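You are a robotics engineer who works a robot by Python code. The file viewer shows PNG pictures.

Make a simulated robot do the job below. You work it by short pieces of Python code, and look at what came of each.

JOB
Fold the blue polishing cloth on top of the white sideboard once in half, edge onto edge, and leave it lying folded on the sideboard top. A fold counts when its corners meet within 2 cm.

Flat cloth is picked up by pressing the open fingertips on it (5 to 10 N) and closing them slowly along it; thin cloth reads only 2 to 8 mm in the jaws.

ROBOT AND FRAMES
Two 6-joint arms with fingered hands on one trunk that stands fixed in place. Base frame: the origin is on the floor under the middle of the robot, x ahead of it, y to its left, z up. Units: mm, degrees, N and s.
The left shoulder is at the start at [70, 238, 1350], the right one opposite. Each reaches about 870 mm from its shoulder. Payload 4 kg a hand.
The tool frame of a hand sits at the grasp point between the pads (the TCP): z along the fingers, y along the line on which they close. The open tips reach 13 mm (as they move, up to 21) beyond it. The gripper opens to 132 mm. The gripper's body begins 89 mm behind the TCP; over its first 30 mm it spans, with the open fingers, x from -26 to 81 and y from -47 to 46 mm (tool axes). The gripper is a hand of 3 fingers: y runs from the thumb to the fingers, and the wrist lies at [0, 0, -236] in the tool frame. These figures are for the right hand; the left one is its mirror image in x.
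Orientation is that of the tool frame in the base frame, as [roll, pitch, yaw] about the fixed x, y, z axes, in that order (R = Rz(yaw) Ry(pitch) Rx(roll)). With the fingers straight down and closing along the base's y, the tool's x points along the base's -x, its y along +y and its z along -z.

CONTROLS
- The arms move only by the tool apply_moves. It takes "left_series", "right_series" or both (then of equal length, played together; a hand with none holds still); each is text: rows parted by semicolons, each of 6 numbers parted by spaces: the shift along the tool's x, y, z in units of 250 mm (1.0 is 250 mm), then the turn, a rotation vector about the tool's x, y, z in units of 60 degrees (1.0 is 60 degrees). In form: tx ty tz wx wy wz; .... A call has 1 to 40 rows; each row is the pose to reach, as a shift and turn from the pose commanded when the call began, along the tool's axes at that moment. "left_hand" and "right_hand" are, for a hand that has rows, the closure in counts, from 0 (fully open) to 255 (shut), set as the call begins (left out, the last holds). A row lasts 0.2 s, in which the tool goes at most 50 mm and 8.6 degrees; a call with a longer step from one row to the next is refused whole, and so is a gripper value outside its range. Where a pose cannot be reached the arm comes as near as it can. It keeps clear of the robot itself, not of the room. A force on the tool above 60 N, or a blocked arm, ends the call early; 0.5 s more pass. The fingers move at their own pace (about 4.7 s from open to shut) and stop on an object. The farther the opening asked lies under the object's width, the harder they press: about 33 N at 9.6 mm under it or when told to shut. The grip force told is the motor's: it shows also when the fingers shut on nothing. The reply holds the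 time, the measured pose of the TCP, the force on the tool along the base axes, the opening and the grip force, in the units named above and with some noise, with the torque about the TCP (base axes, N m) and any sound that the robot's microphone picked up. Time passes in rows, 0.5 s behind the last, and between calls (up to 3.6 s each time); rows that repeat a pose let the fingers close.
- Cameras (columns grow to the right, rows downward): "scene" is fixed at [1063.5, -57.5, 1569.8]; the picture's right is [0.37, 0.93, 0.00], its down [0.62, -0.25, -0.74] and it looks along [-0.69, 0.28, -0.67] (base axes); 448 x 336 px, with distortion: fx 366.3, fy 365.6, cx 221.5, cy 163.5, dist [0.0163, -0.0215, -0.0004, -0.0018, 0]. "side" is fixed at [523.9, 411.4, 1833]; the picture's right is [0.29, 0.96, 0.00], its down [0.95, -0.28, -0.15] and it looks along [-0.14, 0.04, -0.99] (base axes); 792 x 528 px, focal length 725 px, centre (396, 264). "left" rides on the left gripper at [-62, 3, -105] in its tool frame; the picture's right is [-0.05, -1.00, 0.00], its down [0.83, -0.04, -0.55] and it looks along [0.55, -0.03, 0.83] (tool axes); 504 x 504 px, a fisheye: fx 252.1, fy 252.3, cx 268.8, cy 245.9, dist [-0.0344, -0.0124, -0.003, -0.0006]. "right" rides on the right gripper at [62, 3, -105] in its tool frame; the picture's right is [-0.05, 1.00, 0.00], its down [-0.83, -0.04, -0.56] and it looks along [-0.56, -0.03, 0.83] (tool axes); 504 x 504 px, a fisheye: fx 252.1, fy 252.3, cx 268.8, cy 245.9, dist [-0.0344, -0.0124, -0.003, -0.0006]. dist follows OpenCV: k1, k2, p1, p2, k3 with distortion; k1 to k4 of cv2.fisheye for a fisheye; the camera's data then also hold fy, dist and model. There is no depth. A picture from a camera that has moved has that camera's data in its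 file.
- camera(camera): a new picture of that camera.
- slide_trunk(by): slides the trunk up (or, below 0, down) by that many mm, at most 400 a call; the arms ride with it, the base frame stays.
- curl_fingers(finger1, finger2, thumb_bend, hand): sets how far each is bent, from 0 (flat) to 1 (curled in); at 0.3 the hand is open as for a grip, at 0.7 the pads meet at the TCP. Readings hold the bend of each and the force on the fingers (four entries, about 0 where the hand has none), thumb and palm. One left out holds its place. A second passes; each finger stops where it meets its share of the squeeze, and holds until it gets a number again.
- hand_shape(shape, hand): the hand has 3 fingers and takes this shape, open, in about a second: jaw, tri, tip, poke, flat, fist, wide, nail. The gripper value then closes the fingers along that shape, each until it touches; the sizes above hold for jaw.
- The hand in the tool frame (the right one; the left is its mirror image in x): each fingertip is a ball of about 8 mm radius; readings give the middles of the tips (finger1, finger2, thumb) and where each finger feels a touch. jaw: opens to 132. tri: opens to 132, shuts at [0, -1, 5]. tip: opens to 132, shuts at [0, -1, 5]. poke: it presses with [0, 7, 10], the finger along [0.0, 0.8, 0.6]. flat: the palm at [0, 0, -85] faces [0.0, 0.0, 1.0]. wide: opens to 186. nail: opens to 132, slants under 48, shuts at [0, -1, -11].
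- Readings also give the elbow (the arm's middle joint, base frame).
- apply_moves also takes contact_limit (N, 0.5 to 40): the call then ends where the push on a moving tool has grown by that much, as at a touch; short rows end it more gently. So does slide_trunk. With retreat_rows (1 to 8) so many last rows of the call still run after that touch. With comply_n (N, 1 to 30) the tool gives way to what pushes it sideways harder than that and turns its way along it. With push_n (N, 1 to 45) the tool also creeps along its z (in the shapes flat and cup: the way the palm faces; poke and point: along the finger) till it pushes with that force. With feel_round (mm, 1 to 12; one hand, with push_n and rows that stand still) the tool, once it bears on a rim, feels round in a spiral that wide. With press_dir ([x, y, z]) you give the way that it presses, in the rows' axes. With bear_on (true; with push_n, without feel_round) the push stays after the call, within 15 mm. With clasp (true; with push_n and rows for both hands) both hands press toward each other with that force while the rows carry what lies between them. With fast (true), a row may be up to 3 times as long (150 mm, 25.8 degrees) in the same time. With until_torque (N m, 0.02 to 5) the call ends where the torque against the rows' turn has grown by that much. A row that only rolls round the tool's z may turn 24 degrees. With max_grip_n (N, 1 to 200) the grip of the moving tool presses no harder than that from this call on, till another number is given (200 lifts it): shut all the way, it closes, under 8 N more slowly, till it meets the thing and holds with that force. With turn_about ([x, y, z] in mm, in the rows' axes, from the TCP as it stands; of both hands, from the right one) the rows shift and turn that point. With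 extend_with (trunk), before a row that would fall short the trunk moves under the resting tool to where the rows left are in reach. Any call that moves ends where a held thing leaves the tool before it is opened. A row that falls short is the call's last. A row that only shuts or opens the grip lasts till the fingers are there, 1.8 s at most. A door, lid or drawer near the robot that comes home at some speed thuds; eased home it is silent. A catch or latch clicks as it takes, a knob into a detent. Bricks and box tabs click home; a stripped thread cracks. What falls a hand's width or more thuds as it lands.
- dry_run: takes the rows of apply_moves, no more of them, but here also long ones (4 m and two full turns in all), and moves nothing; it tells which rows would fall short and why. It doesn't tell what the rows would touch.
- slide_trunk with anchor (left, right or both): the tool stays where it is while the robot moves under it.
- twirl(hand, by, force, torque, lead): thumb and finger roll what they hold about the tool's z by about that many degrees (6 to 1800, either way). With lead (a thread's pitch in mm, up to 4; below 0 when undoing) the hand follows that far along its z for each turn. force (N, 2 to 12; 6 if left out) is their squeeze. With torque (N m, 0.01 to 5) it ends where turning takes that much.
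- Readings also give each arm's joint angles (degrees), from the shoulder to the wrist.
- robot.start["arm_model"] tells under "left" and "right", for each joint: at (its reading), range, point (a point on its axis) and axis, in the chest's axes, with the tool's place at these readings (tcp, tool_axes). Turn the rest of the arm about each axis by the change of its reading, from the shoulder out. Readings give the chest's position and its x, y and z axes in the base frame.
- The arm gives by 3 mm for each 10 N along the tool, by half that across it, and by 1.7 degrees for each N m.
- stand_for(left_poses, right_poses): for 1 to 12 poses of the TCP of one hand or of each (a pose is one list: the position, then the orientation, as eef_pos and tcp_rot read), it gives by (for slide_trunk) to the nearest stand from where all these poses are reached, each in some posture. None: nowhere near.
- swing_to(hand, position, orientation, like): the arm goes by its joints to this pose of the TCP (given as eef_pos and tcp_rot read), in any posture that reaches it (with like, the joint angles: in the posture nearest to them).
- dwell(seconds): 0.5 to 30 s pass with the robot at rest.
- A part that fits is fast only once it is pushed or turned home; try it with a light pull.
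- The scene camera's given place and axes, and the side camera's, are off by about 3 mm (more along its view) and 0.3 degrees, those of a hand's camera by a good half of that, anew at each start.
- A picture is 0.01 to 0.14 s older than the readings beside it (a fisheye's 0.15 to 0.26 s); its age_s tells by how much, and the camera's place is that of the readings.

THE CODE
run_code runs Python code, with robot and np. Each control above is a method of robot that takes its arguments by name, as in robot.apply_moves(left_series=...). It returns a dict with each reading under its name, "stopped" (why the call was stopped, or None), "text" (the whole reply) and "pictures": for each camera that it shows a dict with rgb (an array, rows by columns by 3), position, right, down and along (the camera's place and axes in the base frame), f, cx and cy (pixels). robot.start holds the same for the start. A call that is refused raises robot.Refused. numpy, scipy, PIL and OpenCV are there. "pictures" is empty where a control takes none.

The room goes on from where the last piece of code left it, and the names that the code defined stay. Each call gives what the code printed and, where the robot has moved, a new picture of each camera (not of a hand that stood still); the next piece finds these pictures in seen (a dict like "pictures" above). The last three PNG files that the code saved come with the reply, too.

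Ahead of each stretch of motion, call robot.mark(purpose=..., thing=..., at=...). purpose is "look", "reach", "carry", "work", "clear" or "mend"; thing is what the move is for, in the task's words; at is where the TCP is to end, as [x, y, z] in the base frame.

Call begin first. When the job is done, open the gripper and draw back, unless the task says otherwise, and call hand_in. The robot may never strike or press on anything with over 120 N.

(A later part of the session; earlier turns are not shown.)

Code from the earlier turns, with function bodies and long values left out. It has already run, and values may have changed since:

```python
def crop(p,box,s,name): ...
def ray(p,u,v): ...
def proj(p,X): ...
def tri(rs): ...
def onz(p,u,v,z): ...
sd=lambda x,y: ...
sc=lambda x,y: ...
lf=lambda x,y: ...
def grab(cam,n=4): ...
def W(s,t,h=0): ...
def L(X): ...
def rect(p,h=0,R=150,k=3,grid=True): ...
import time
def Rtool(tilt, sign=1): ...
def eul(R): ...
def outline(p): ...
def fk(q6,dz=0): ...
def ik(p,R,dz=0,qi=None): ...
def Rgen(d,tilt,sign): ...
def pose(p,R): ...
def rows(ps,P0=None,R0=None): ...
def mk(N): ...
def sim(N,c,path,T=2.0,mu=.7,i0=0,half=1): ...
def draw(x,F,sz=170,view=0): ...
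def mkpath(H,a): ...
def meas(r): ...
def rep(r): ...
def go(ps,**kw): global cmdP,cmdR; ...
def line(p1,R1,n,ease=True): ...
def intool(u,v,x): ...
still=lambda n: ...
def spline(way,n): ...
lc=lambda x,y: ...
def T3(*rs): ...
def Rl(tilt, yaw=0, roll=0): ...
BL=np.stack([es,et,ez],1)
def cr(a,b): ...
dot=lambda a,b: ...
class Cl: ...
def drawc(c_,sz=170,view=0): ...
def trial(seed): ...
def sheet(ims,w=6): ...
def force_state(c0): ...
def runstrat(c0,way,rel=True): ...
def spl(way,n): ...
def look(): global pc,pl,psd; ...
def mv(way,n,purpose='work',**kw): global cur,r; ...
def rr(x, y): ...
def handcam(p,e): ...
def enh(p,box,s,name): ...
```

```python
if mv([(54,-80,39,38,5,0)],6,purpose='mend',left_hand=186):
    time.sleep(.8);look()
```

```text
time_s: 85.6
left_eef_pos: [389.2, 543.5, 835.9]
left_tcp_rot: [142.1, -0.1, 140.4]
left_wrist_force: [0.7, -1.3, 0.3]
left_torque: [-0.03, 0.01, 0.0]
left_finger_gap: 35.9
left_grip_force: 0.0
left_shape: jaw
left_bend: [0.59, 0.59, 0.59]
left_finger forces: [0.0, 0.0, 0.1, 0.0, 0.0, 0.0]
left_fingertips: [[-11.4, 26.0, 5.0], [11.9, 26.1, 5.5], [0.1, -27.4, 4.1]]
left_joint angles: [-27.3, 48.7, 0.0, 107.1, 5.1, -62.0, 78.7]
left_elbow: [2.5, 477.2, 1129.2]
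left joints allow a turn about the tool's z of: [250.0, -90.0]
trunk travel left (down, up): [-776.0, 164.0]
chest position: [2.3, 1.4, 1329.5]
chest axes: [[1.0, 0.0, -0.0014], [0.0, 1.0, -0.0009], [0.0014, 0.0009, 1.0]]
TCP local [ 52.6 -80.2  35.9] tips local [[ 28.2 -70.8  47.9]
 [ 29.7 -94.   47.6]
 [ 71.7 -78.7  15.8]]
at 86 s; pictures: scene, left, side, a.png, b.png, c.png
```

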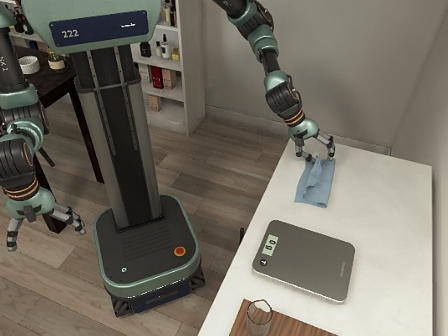

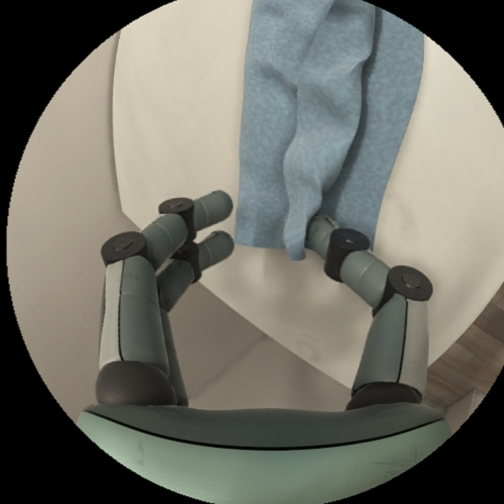

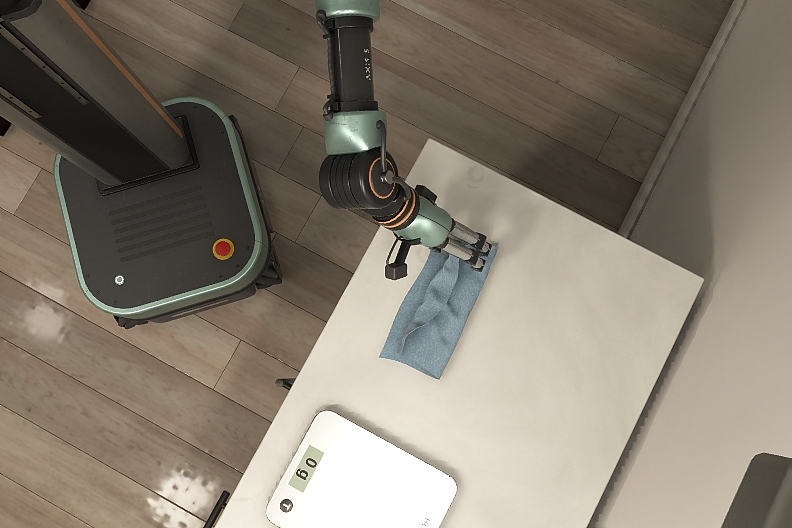

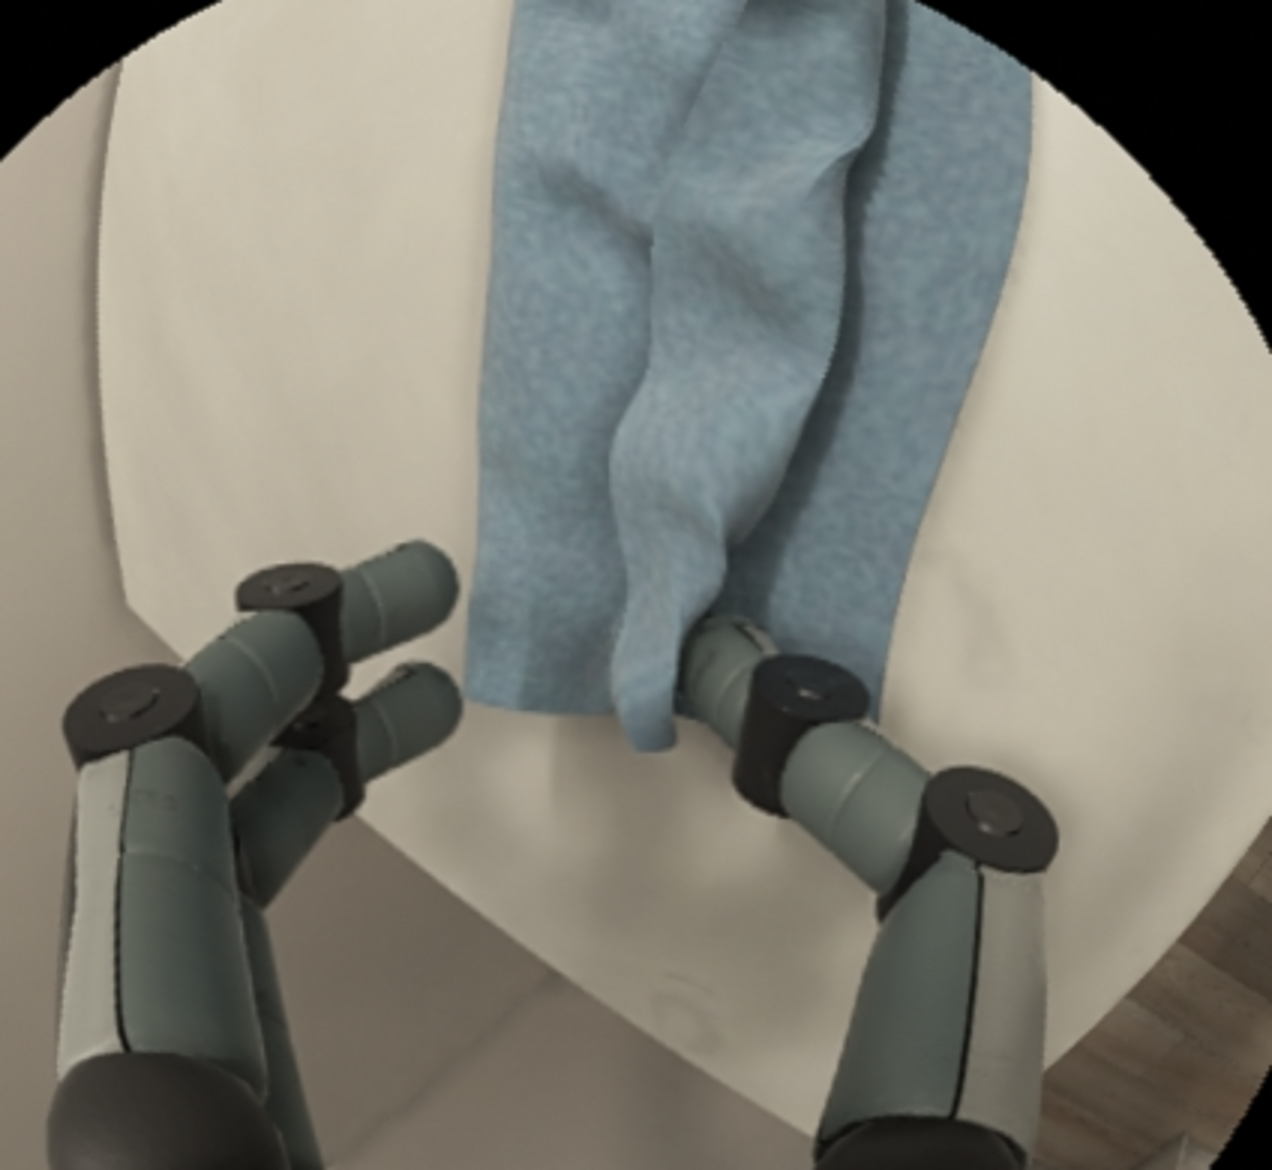

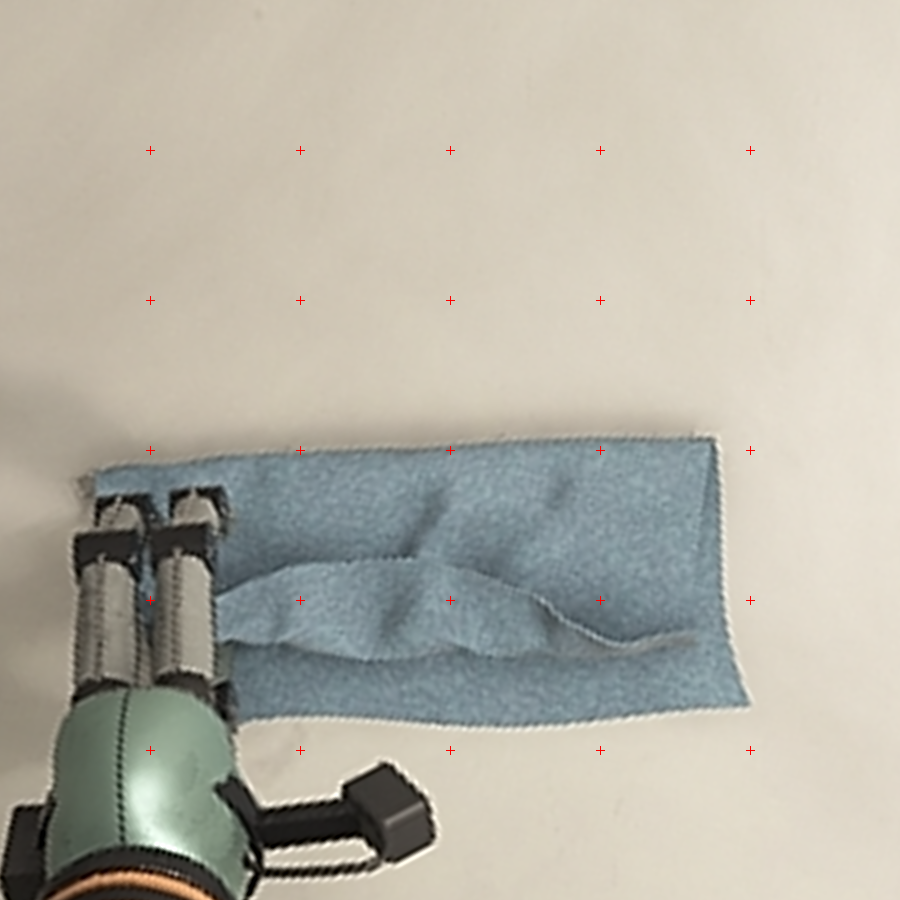

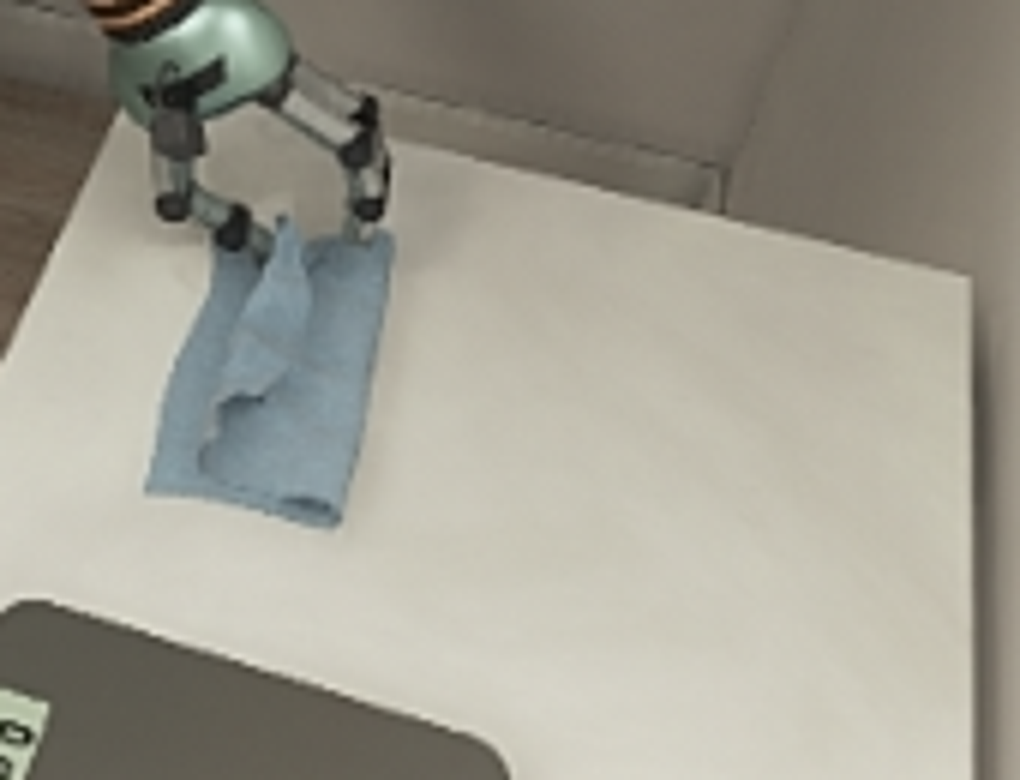

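```python
pl10=pl
if mv([(76,-78,42,38,5,0),(96,-68,58,33,4,0),(96,-20,80,20,0,0)],12,purpose='mend'):
    time.sleep(.8);look()
```

```text
time_s: 88.5
left_eef_pos: [402.5, 471.8, 876.9]
left_tcp_rot: [159.9, 0.1, 135.2]
left_wrist_force: [-0.1, -0.7, 0.0]
left_torque: [-0.03, -0.01, 0.01]
left_finger_gap: 35.9
left_grip_force: 0.0
left_shape: jaw
left_bend: [0.59, 0.59, 0.59]
left_finger forces: [0.1, 0.1, 0.1, 0.1, 0.1, 0.0]
left_fingertips: [[-11.4, 26.0, 5.0], [11.9, 26.1, 5.5], [0.1, -27.4, 4.1]]
left_joint angles: [-18.1, 52.8, 0.0, 114.0, 30.7, -78.4, 66.5]
left_elbow: [39.2, 492.6, 1132.9]
left joints allow a turn about the tool's z of: [230.0, -100.0]
trunk travel left (down, up): [-776.0, 164.0]
chest position: [2.6, 1.3, 1329.5]
chest axes: [[1.0, 0.0, -0.0016], [0.0, 1.0, -0.0008], [0.0016, 0.0008, 1.0]]
TCP local [ 94.6 -20.6  76.9] tips local [[ 68.5  -9.   81.2]
 [ 68.1 -32.3  80.7]
 [118.9 -20.8  63.6]]
at 88 s; pictures: scene, left, side, a.png, b.png, c.png
```

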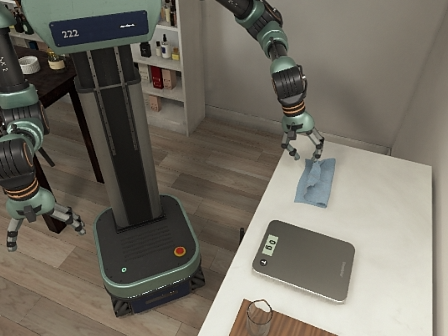

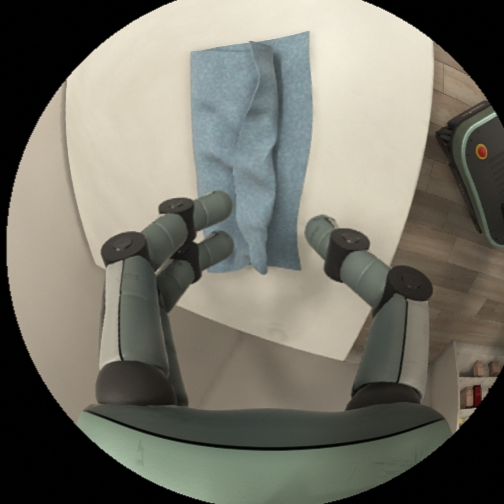

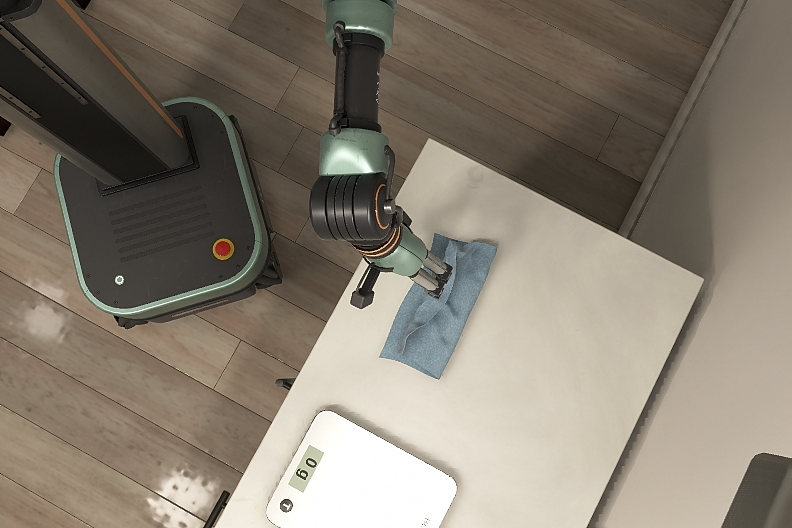

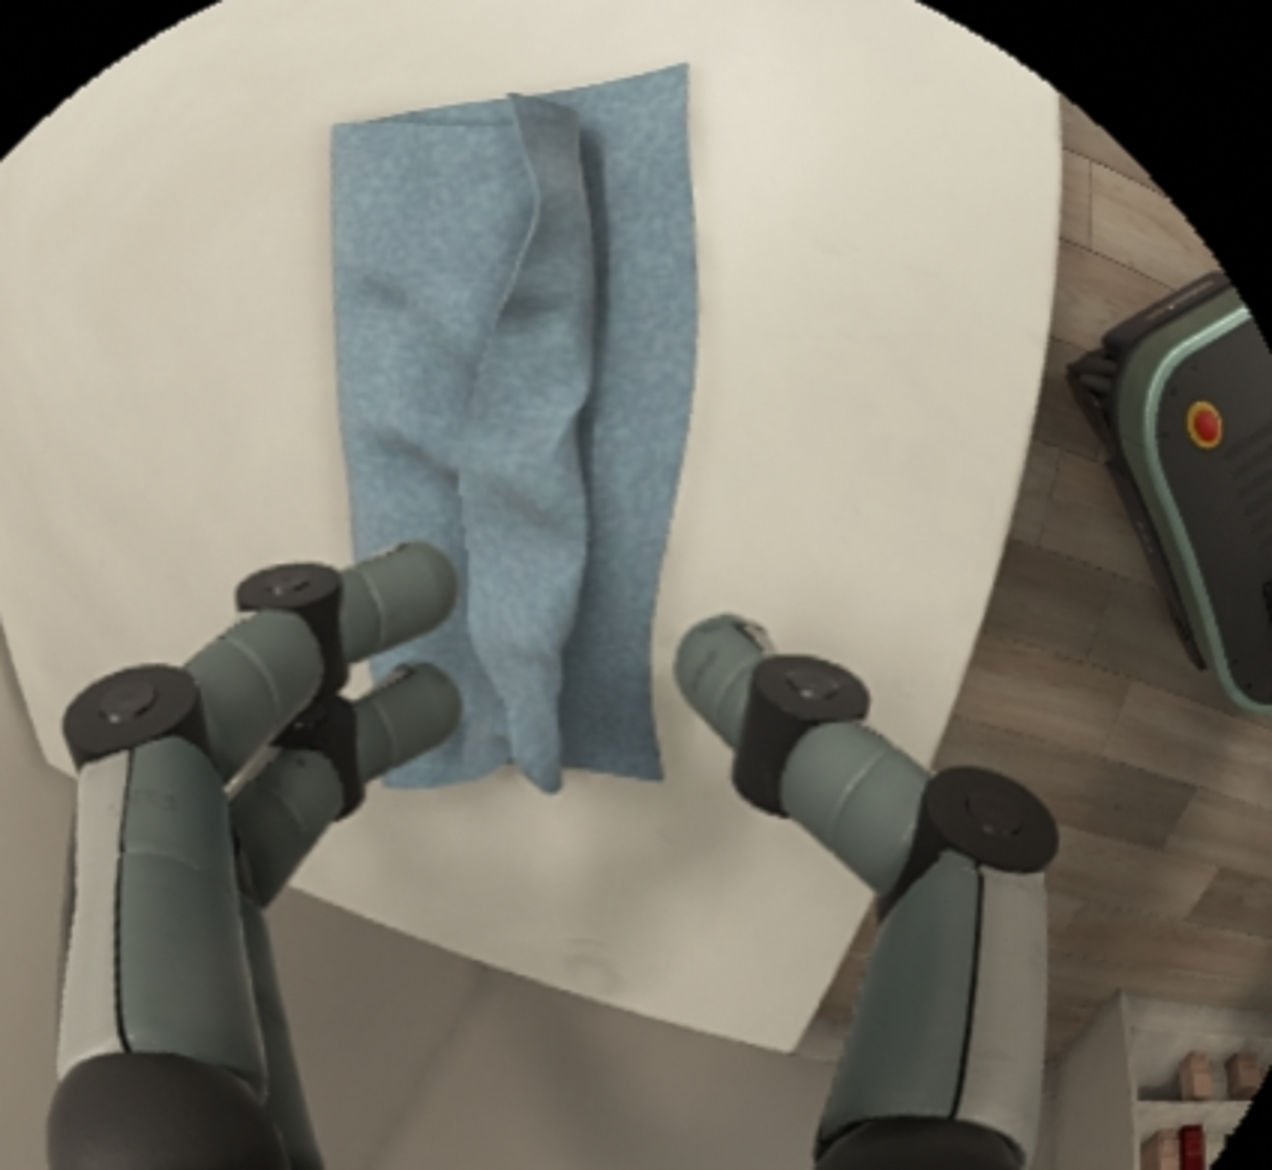

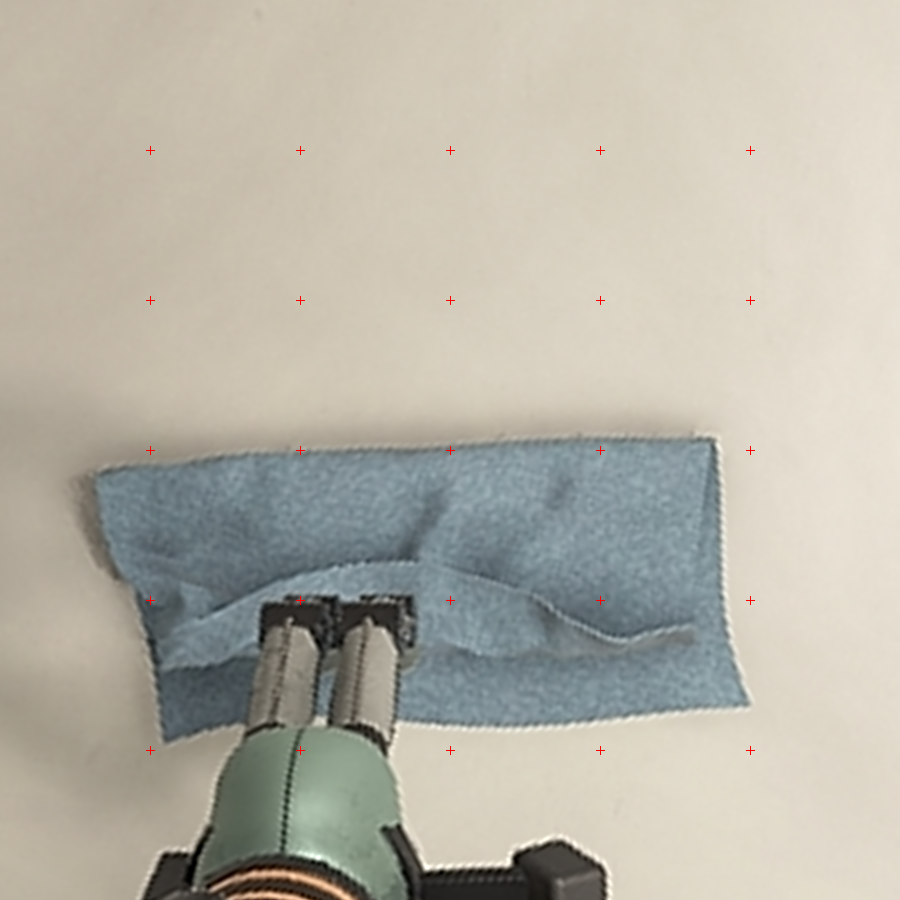

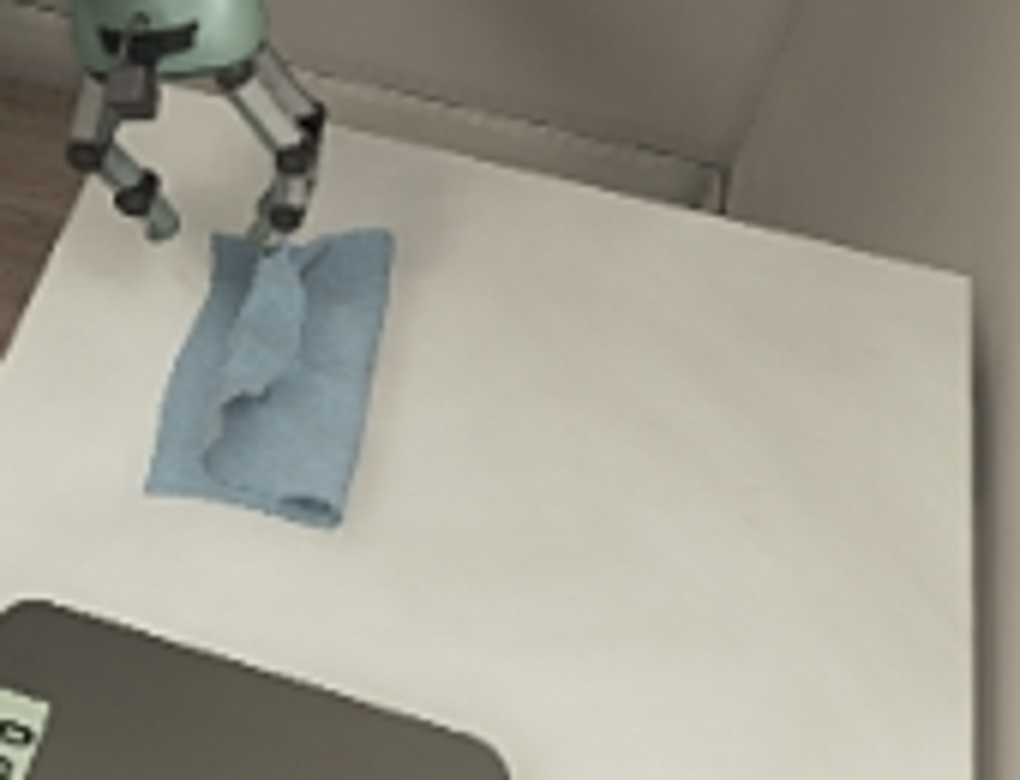

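```python
pl11=grab('left',8);ps11=grab('side',8);pc11=grab('scene',10)
enh(pl11,(180,25,325,285),5,'a.png');enh(pc11,(288,150,342,213),16,'b.png');enh(ps11,(372,225,505,388),7,'c.png')
print('C',T3(rr(697,637),ray(pl11,*lc(509,94))),'D',T3(rr(750,706),ray(pl11,*lc(688,63))),'A',T3(rr(164,741),ray(pl11,*lc(663,779))))
print('Bapex',T3(rr(162,660),ray(pl11,*lc(552,793))))
print(L(onz(pl11,*lc(688,63),800.5)),L(onz(pl11,*lc(663,779),800.5)))
```

```text
C (array([61.9, 82.8, 33.8]), [0.3, 0.3]) D (array([ 87.2, 101.1,  -5.3]), [2.0, 2.0]) A (array([ 99.3, -96.5,   0.8]), [2.3, 2.3])
Bapex (array([ 72. , -93.4,  22.7]), [2.7, 2.7])
[ 90.1 100.4   0.5] [101.3 -97.7   0.5]
at 88 s; pictures: a.png, b.png, c.png
```

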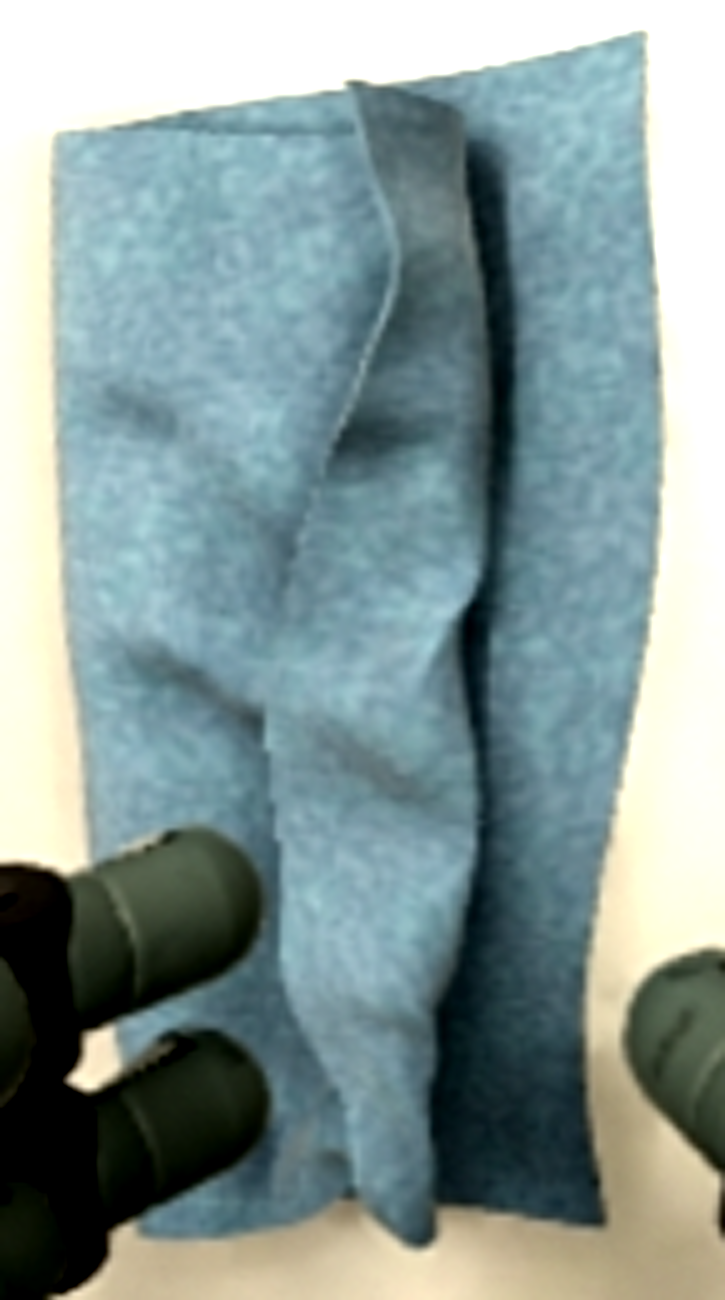

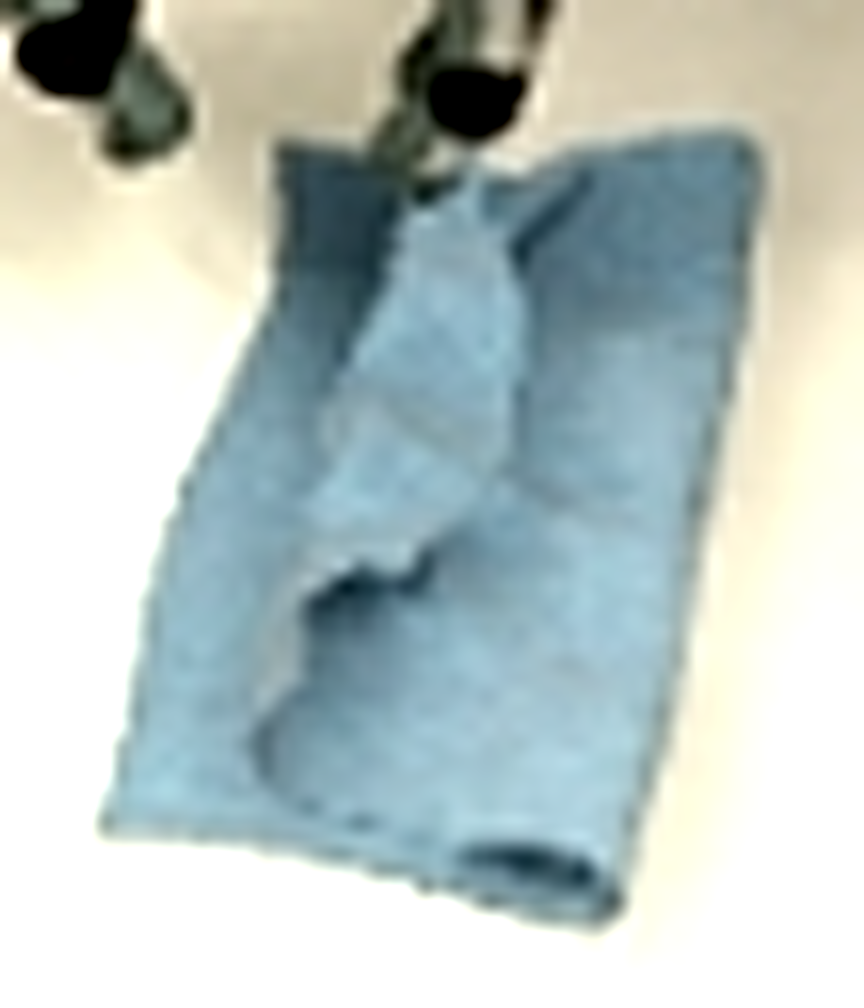

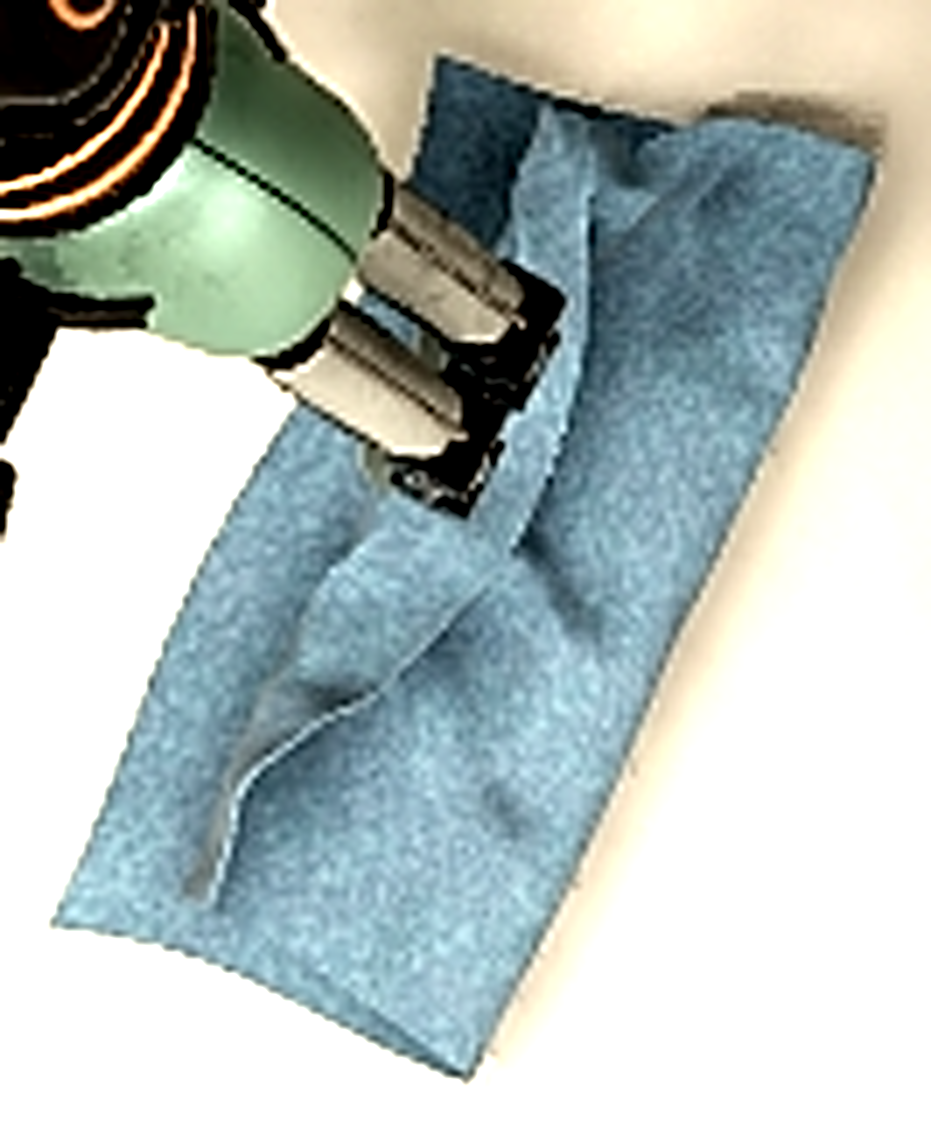

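```python
if mv([(48,-6,56,5,0,0),(37.5,-2,32,0,0,0),(37.5,-2,20.5,0,0,0)],12,purpose='mend',left_hand=240):
    time.sleep(.3);look()
```

```text
time_s: 91.2
left_eef_pos: [456.1, 501.1, 817.5]
left_tcp_rot: [-179.9, 0.0, 135.5]
left_wrist_force: [0.4, 1.0, -0.5]
left_torque: [0.01, 0.02, -0.01]
left_finger_gap: 7.0
left_grip_force: 0.1
left_shape: jaw
left_bend: [0.67, 0.68, 0.67]
left_finger forces: [0.0, 0.1, 0.0, 0.1, 0.0, 0.0]
left_fingertips: [[-12.0, 12.0, 6.3], [11.6, 12.4, 5.8], [0.5, -14.1, 3.6]]
left_joint angles: [10.4, 37.8, 0.0, 75.5, 37.1, -88.7, 36.8]
left_elbow: [146.4, 431.0, 1084.0]
left joints allow a turn about the tool's z of: [200.0, -130.0]
trunk travel left (down, up): [-776.0, 164.0]
chest position: [2.8, 1.3, 1328.2]
chest axes: [[1.0, 0.0, -0.0021], [0.0, 1.0, -0.0009], [0.0021, 0.0009, 1.0]]
TCP local [36.1 -2.7 17.5] tips local [[ 24.2   9.3  11.2]
 [ 23.7 -14.3  11.7]
 [ 50.2  -3.3  13.9]]
at 91 s; pictures: scene, left, side, a.png, b.png, c.png
```

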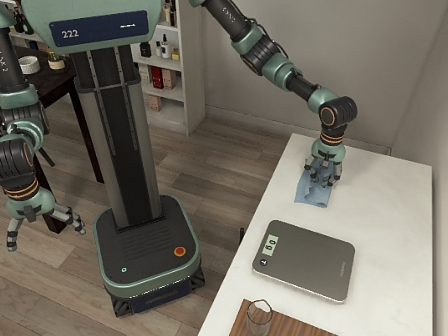

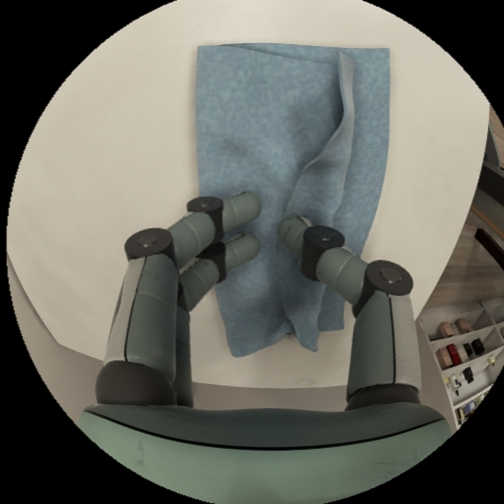

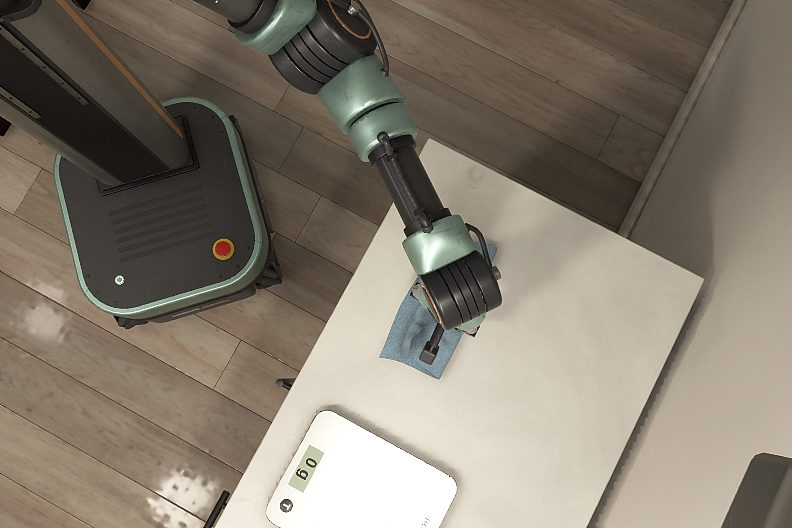

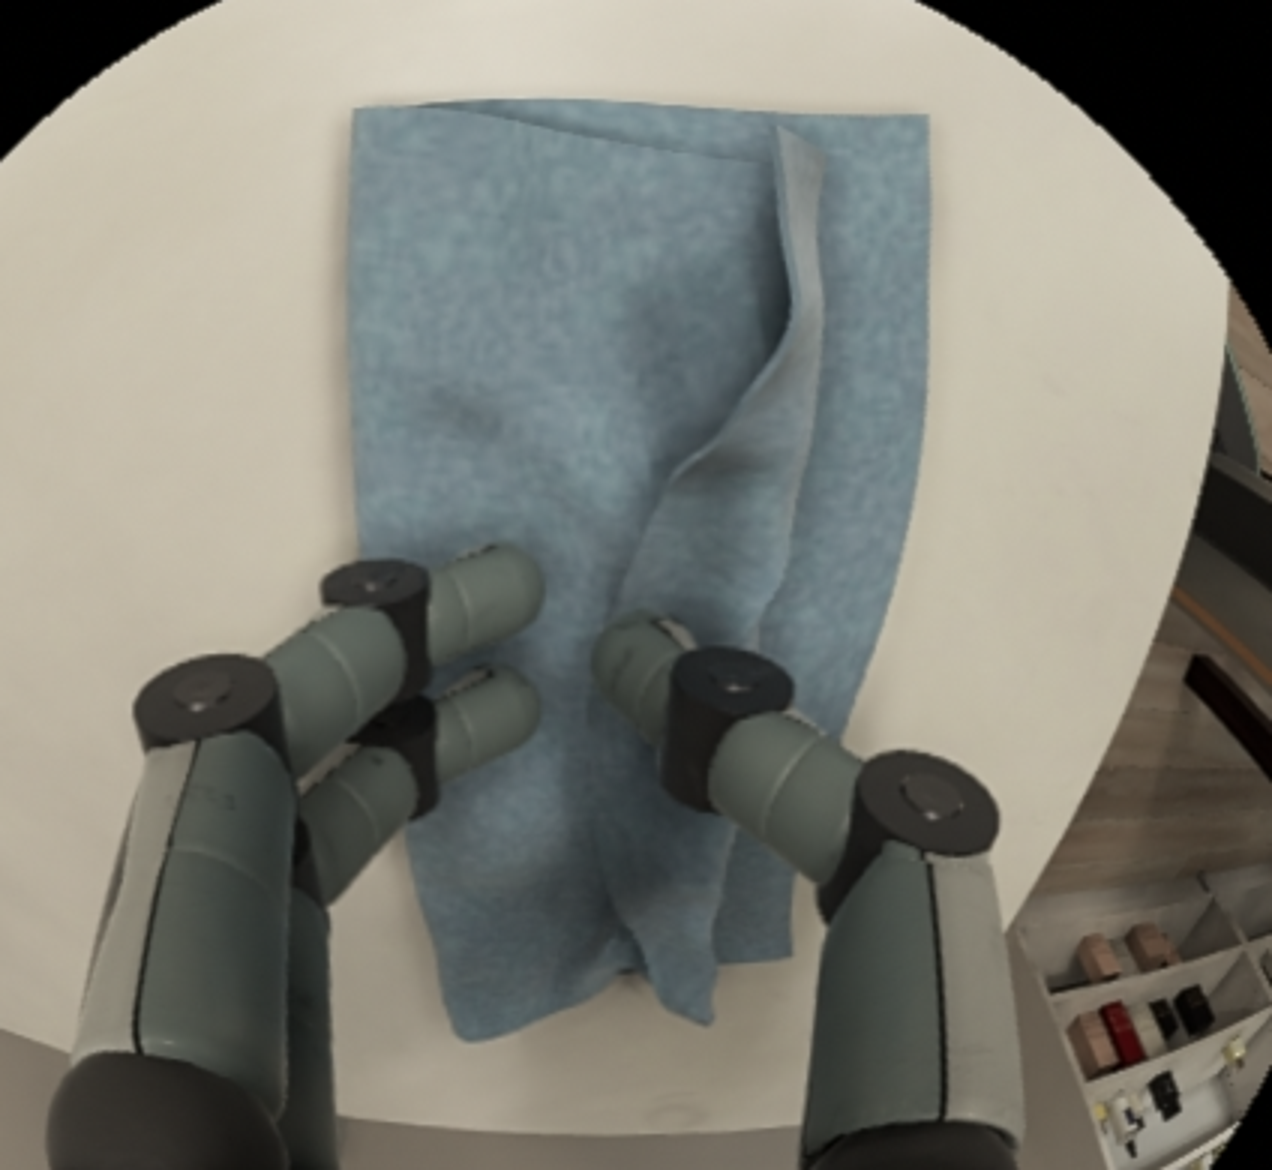

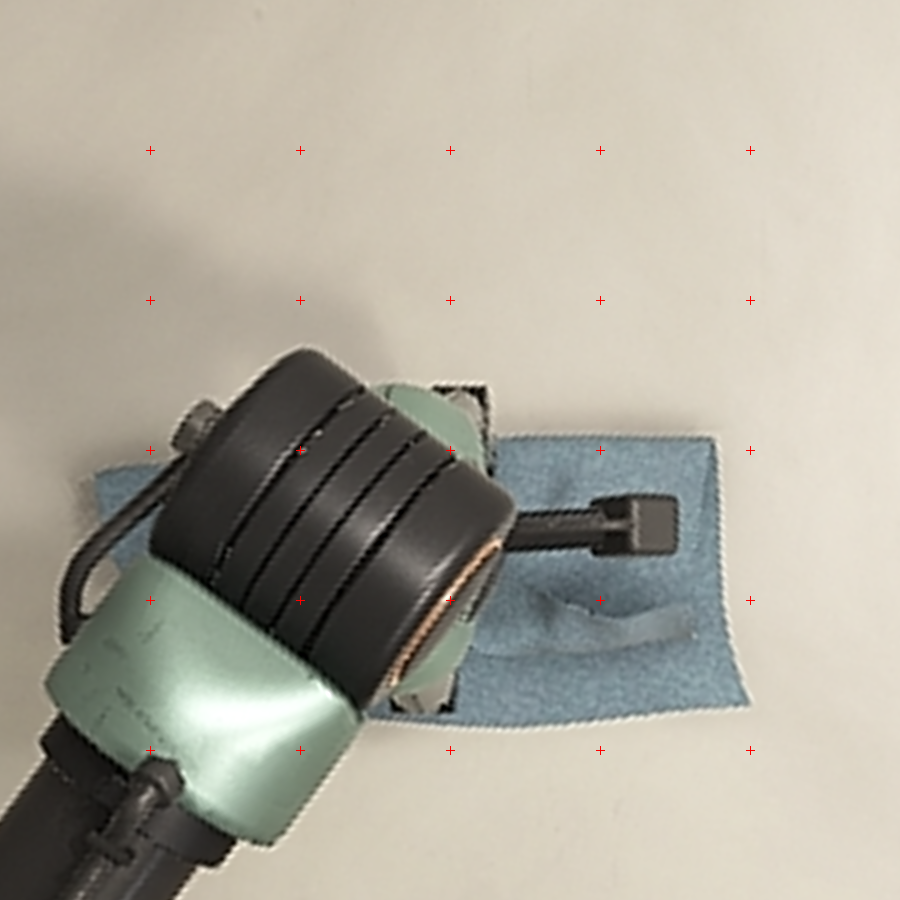

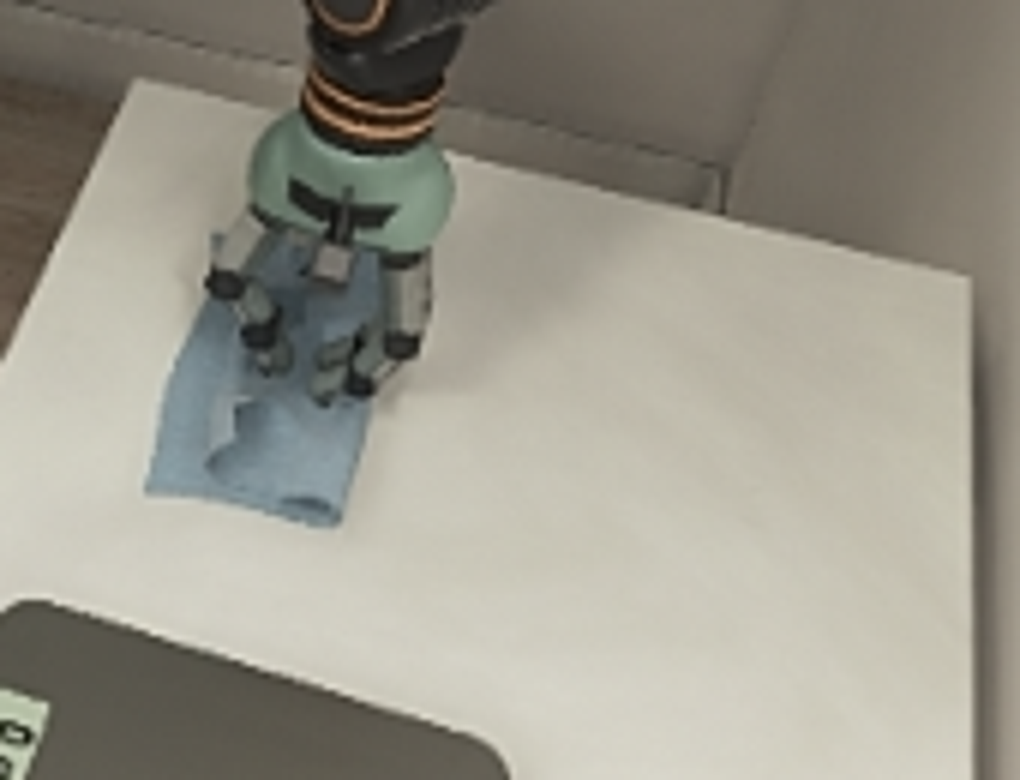

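```python
if mv([(37.5,-2,19.5,2.5,0,0)],4,purpose='mend',push_n=4.5,bear_on=True):
    ps=[(W(37.5+15*a,-2,19.5),BL@Rl(2.5-1.5*a)) for a in np.arange(1,7)/6]
    r=go(ps,push_n=4.5,left_hand=183);cur=(52.5,-2,19.5,1,0,0)
    time.sleep(.3);look()
```

```text
time_s: 92.5
left_eef_pos: [456.0, 500.3, 816.4]
left_tcp_rot: [177.5, 0.2, 135.5]
left_wrist_force: [-1.5, 0.1, 7.0]
left_still pressing with: 4.5
left_torque: [-0.11, 0.1, 0.01]
left_finger_gap: 7.3
left_grip_force: 0.0
left_shape: jaw
left_bend: [0.68, 0.68, 0.67]
left_finger forces: [0.1, 0.1, 0.0, 0.1, 0.0, 0.0]
left_fingertips: [[-12.0, 12.0, 6.3], [11.6, 12.4, 5.8], [-0.3, -12.2, 4.1]]
left_joint angles: [8.6, 37.8, 0.0, 77.7, 35.9, -86.8, 38.1]
left_elbow: [136.3, 433.0, 1083.9]
left joints allow a turn about the tool's z of: [210.0, -130.0]
trunk travel left (down, up): [-776.0, 164.0]
chest position: [1.3, 0.7, 1329.8]
chest axes: [[1.0, 0.0, -0.0013], [0.0, 1.0, -0.0001], [0.0013, 0.0001, 1.0]]
TCP local [36.8 -2.3 16.4] tips local [[ 24.5   9.8  10.7]
 [ 24.1 -13.8  11.1]
 [ 48.8  -2.   11.8]]
time_s: 94.2
left_eef_pos: [445.0, 490.2, 816.3]
left_tcp_rot: [179.1, 0.0, 135.2]
left_wrist_force: [-1.0, 0.4, 5.5]
left_torque: [-0.12, 0.14, -0.01]
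left_finger_gap: 36.2
left_grip_force: 0.0
left_shape: jaw
left_bend: [0.59, 0.59, 0.58]
left_finger forces: [0.0, 0.0, 0.0, 0.0, 0.0, 0.0]
left_fingertips: [[-12.3, 27.7, 5.8], [11.2, 25.8, 6.2], [0.4, -29.5, 3.9]]
left_joint angles: [6.8, 38.1, 0.0, 80.2, 37.3, -88.2, 39.3]
left_elbow: [129.5, 435.6, 1085.0]
left joints allow a turn about the tool's z of: [210.0, -130.0]
trunk travel left (down, up): [-776.0, 164.0]
chest position: [1.4, 0.9, 1329.7]
chest axes: [[1.0, 0.0, -0.0014], [0.0, 1.0, -0.0003], [0.0014, 0.0003, 1.0]]
TCP local [51.7 -3.  16.3] tips local [[ 24.    9.5  10.9]
 [ 25.7 -14.1  10.5]
 [ 81.1  -3.7  11.9]]
at 94 s; pictures: scene, left, side, a.png, b.png, c.png
```

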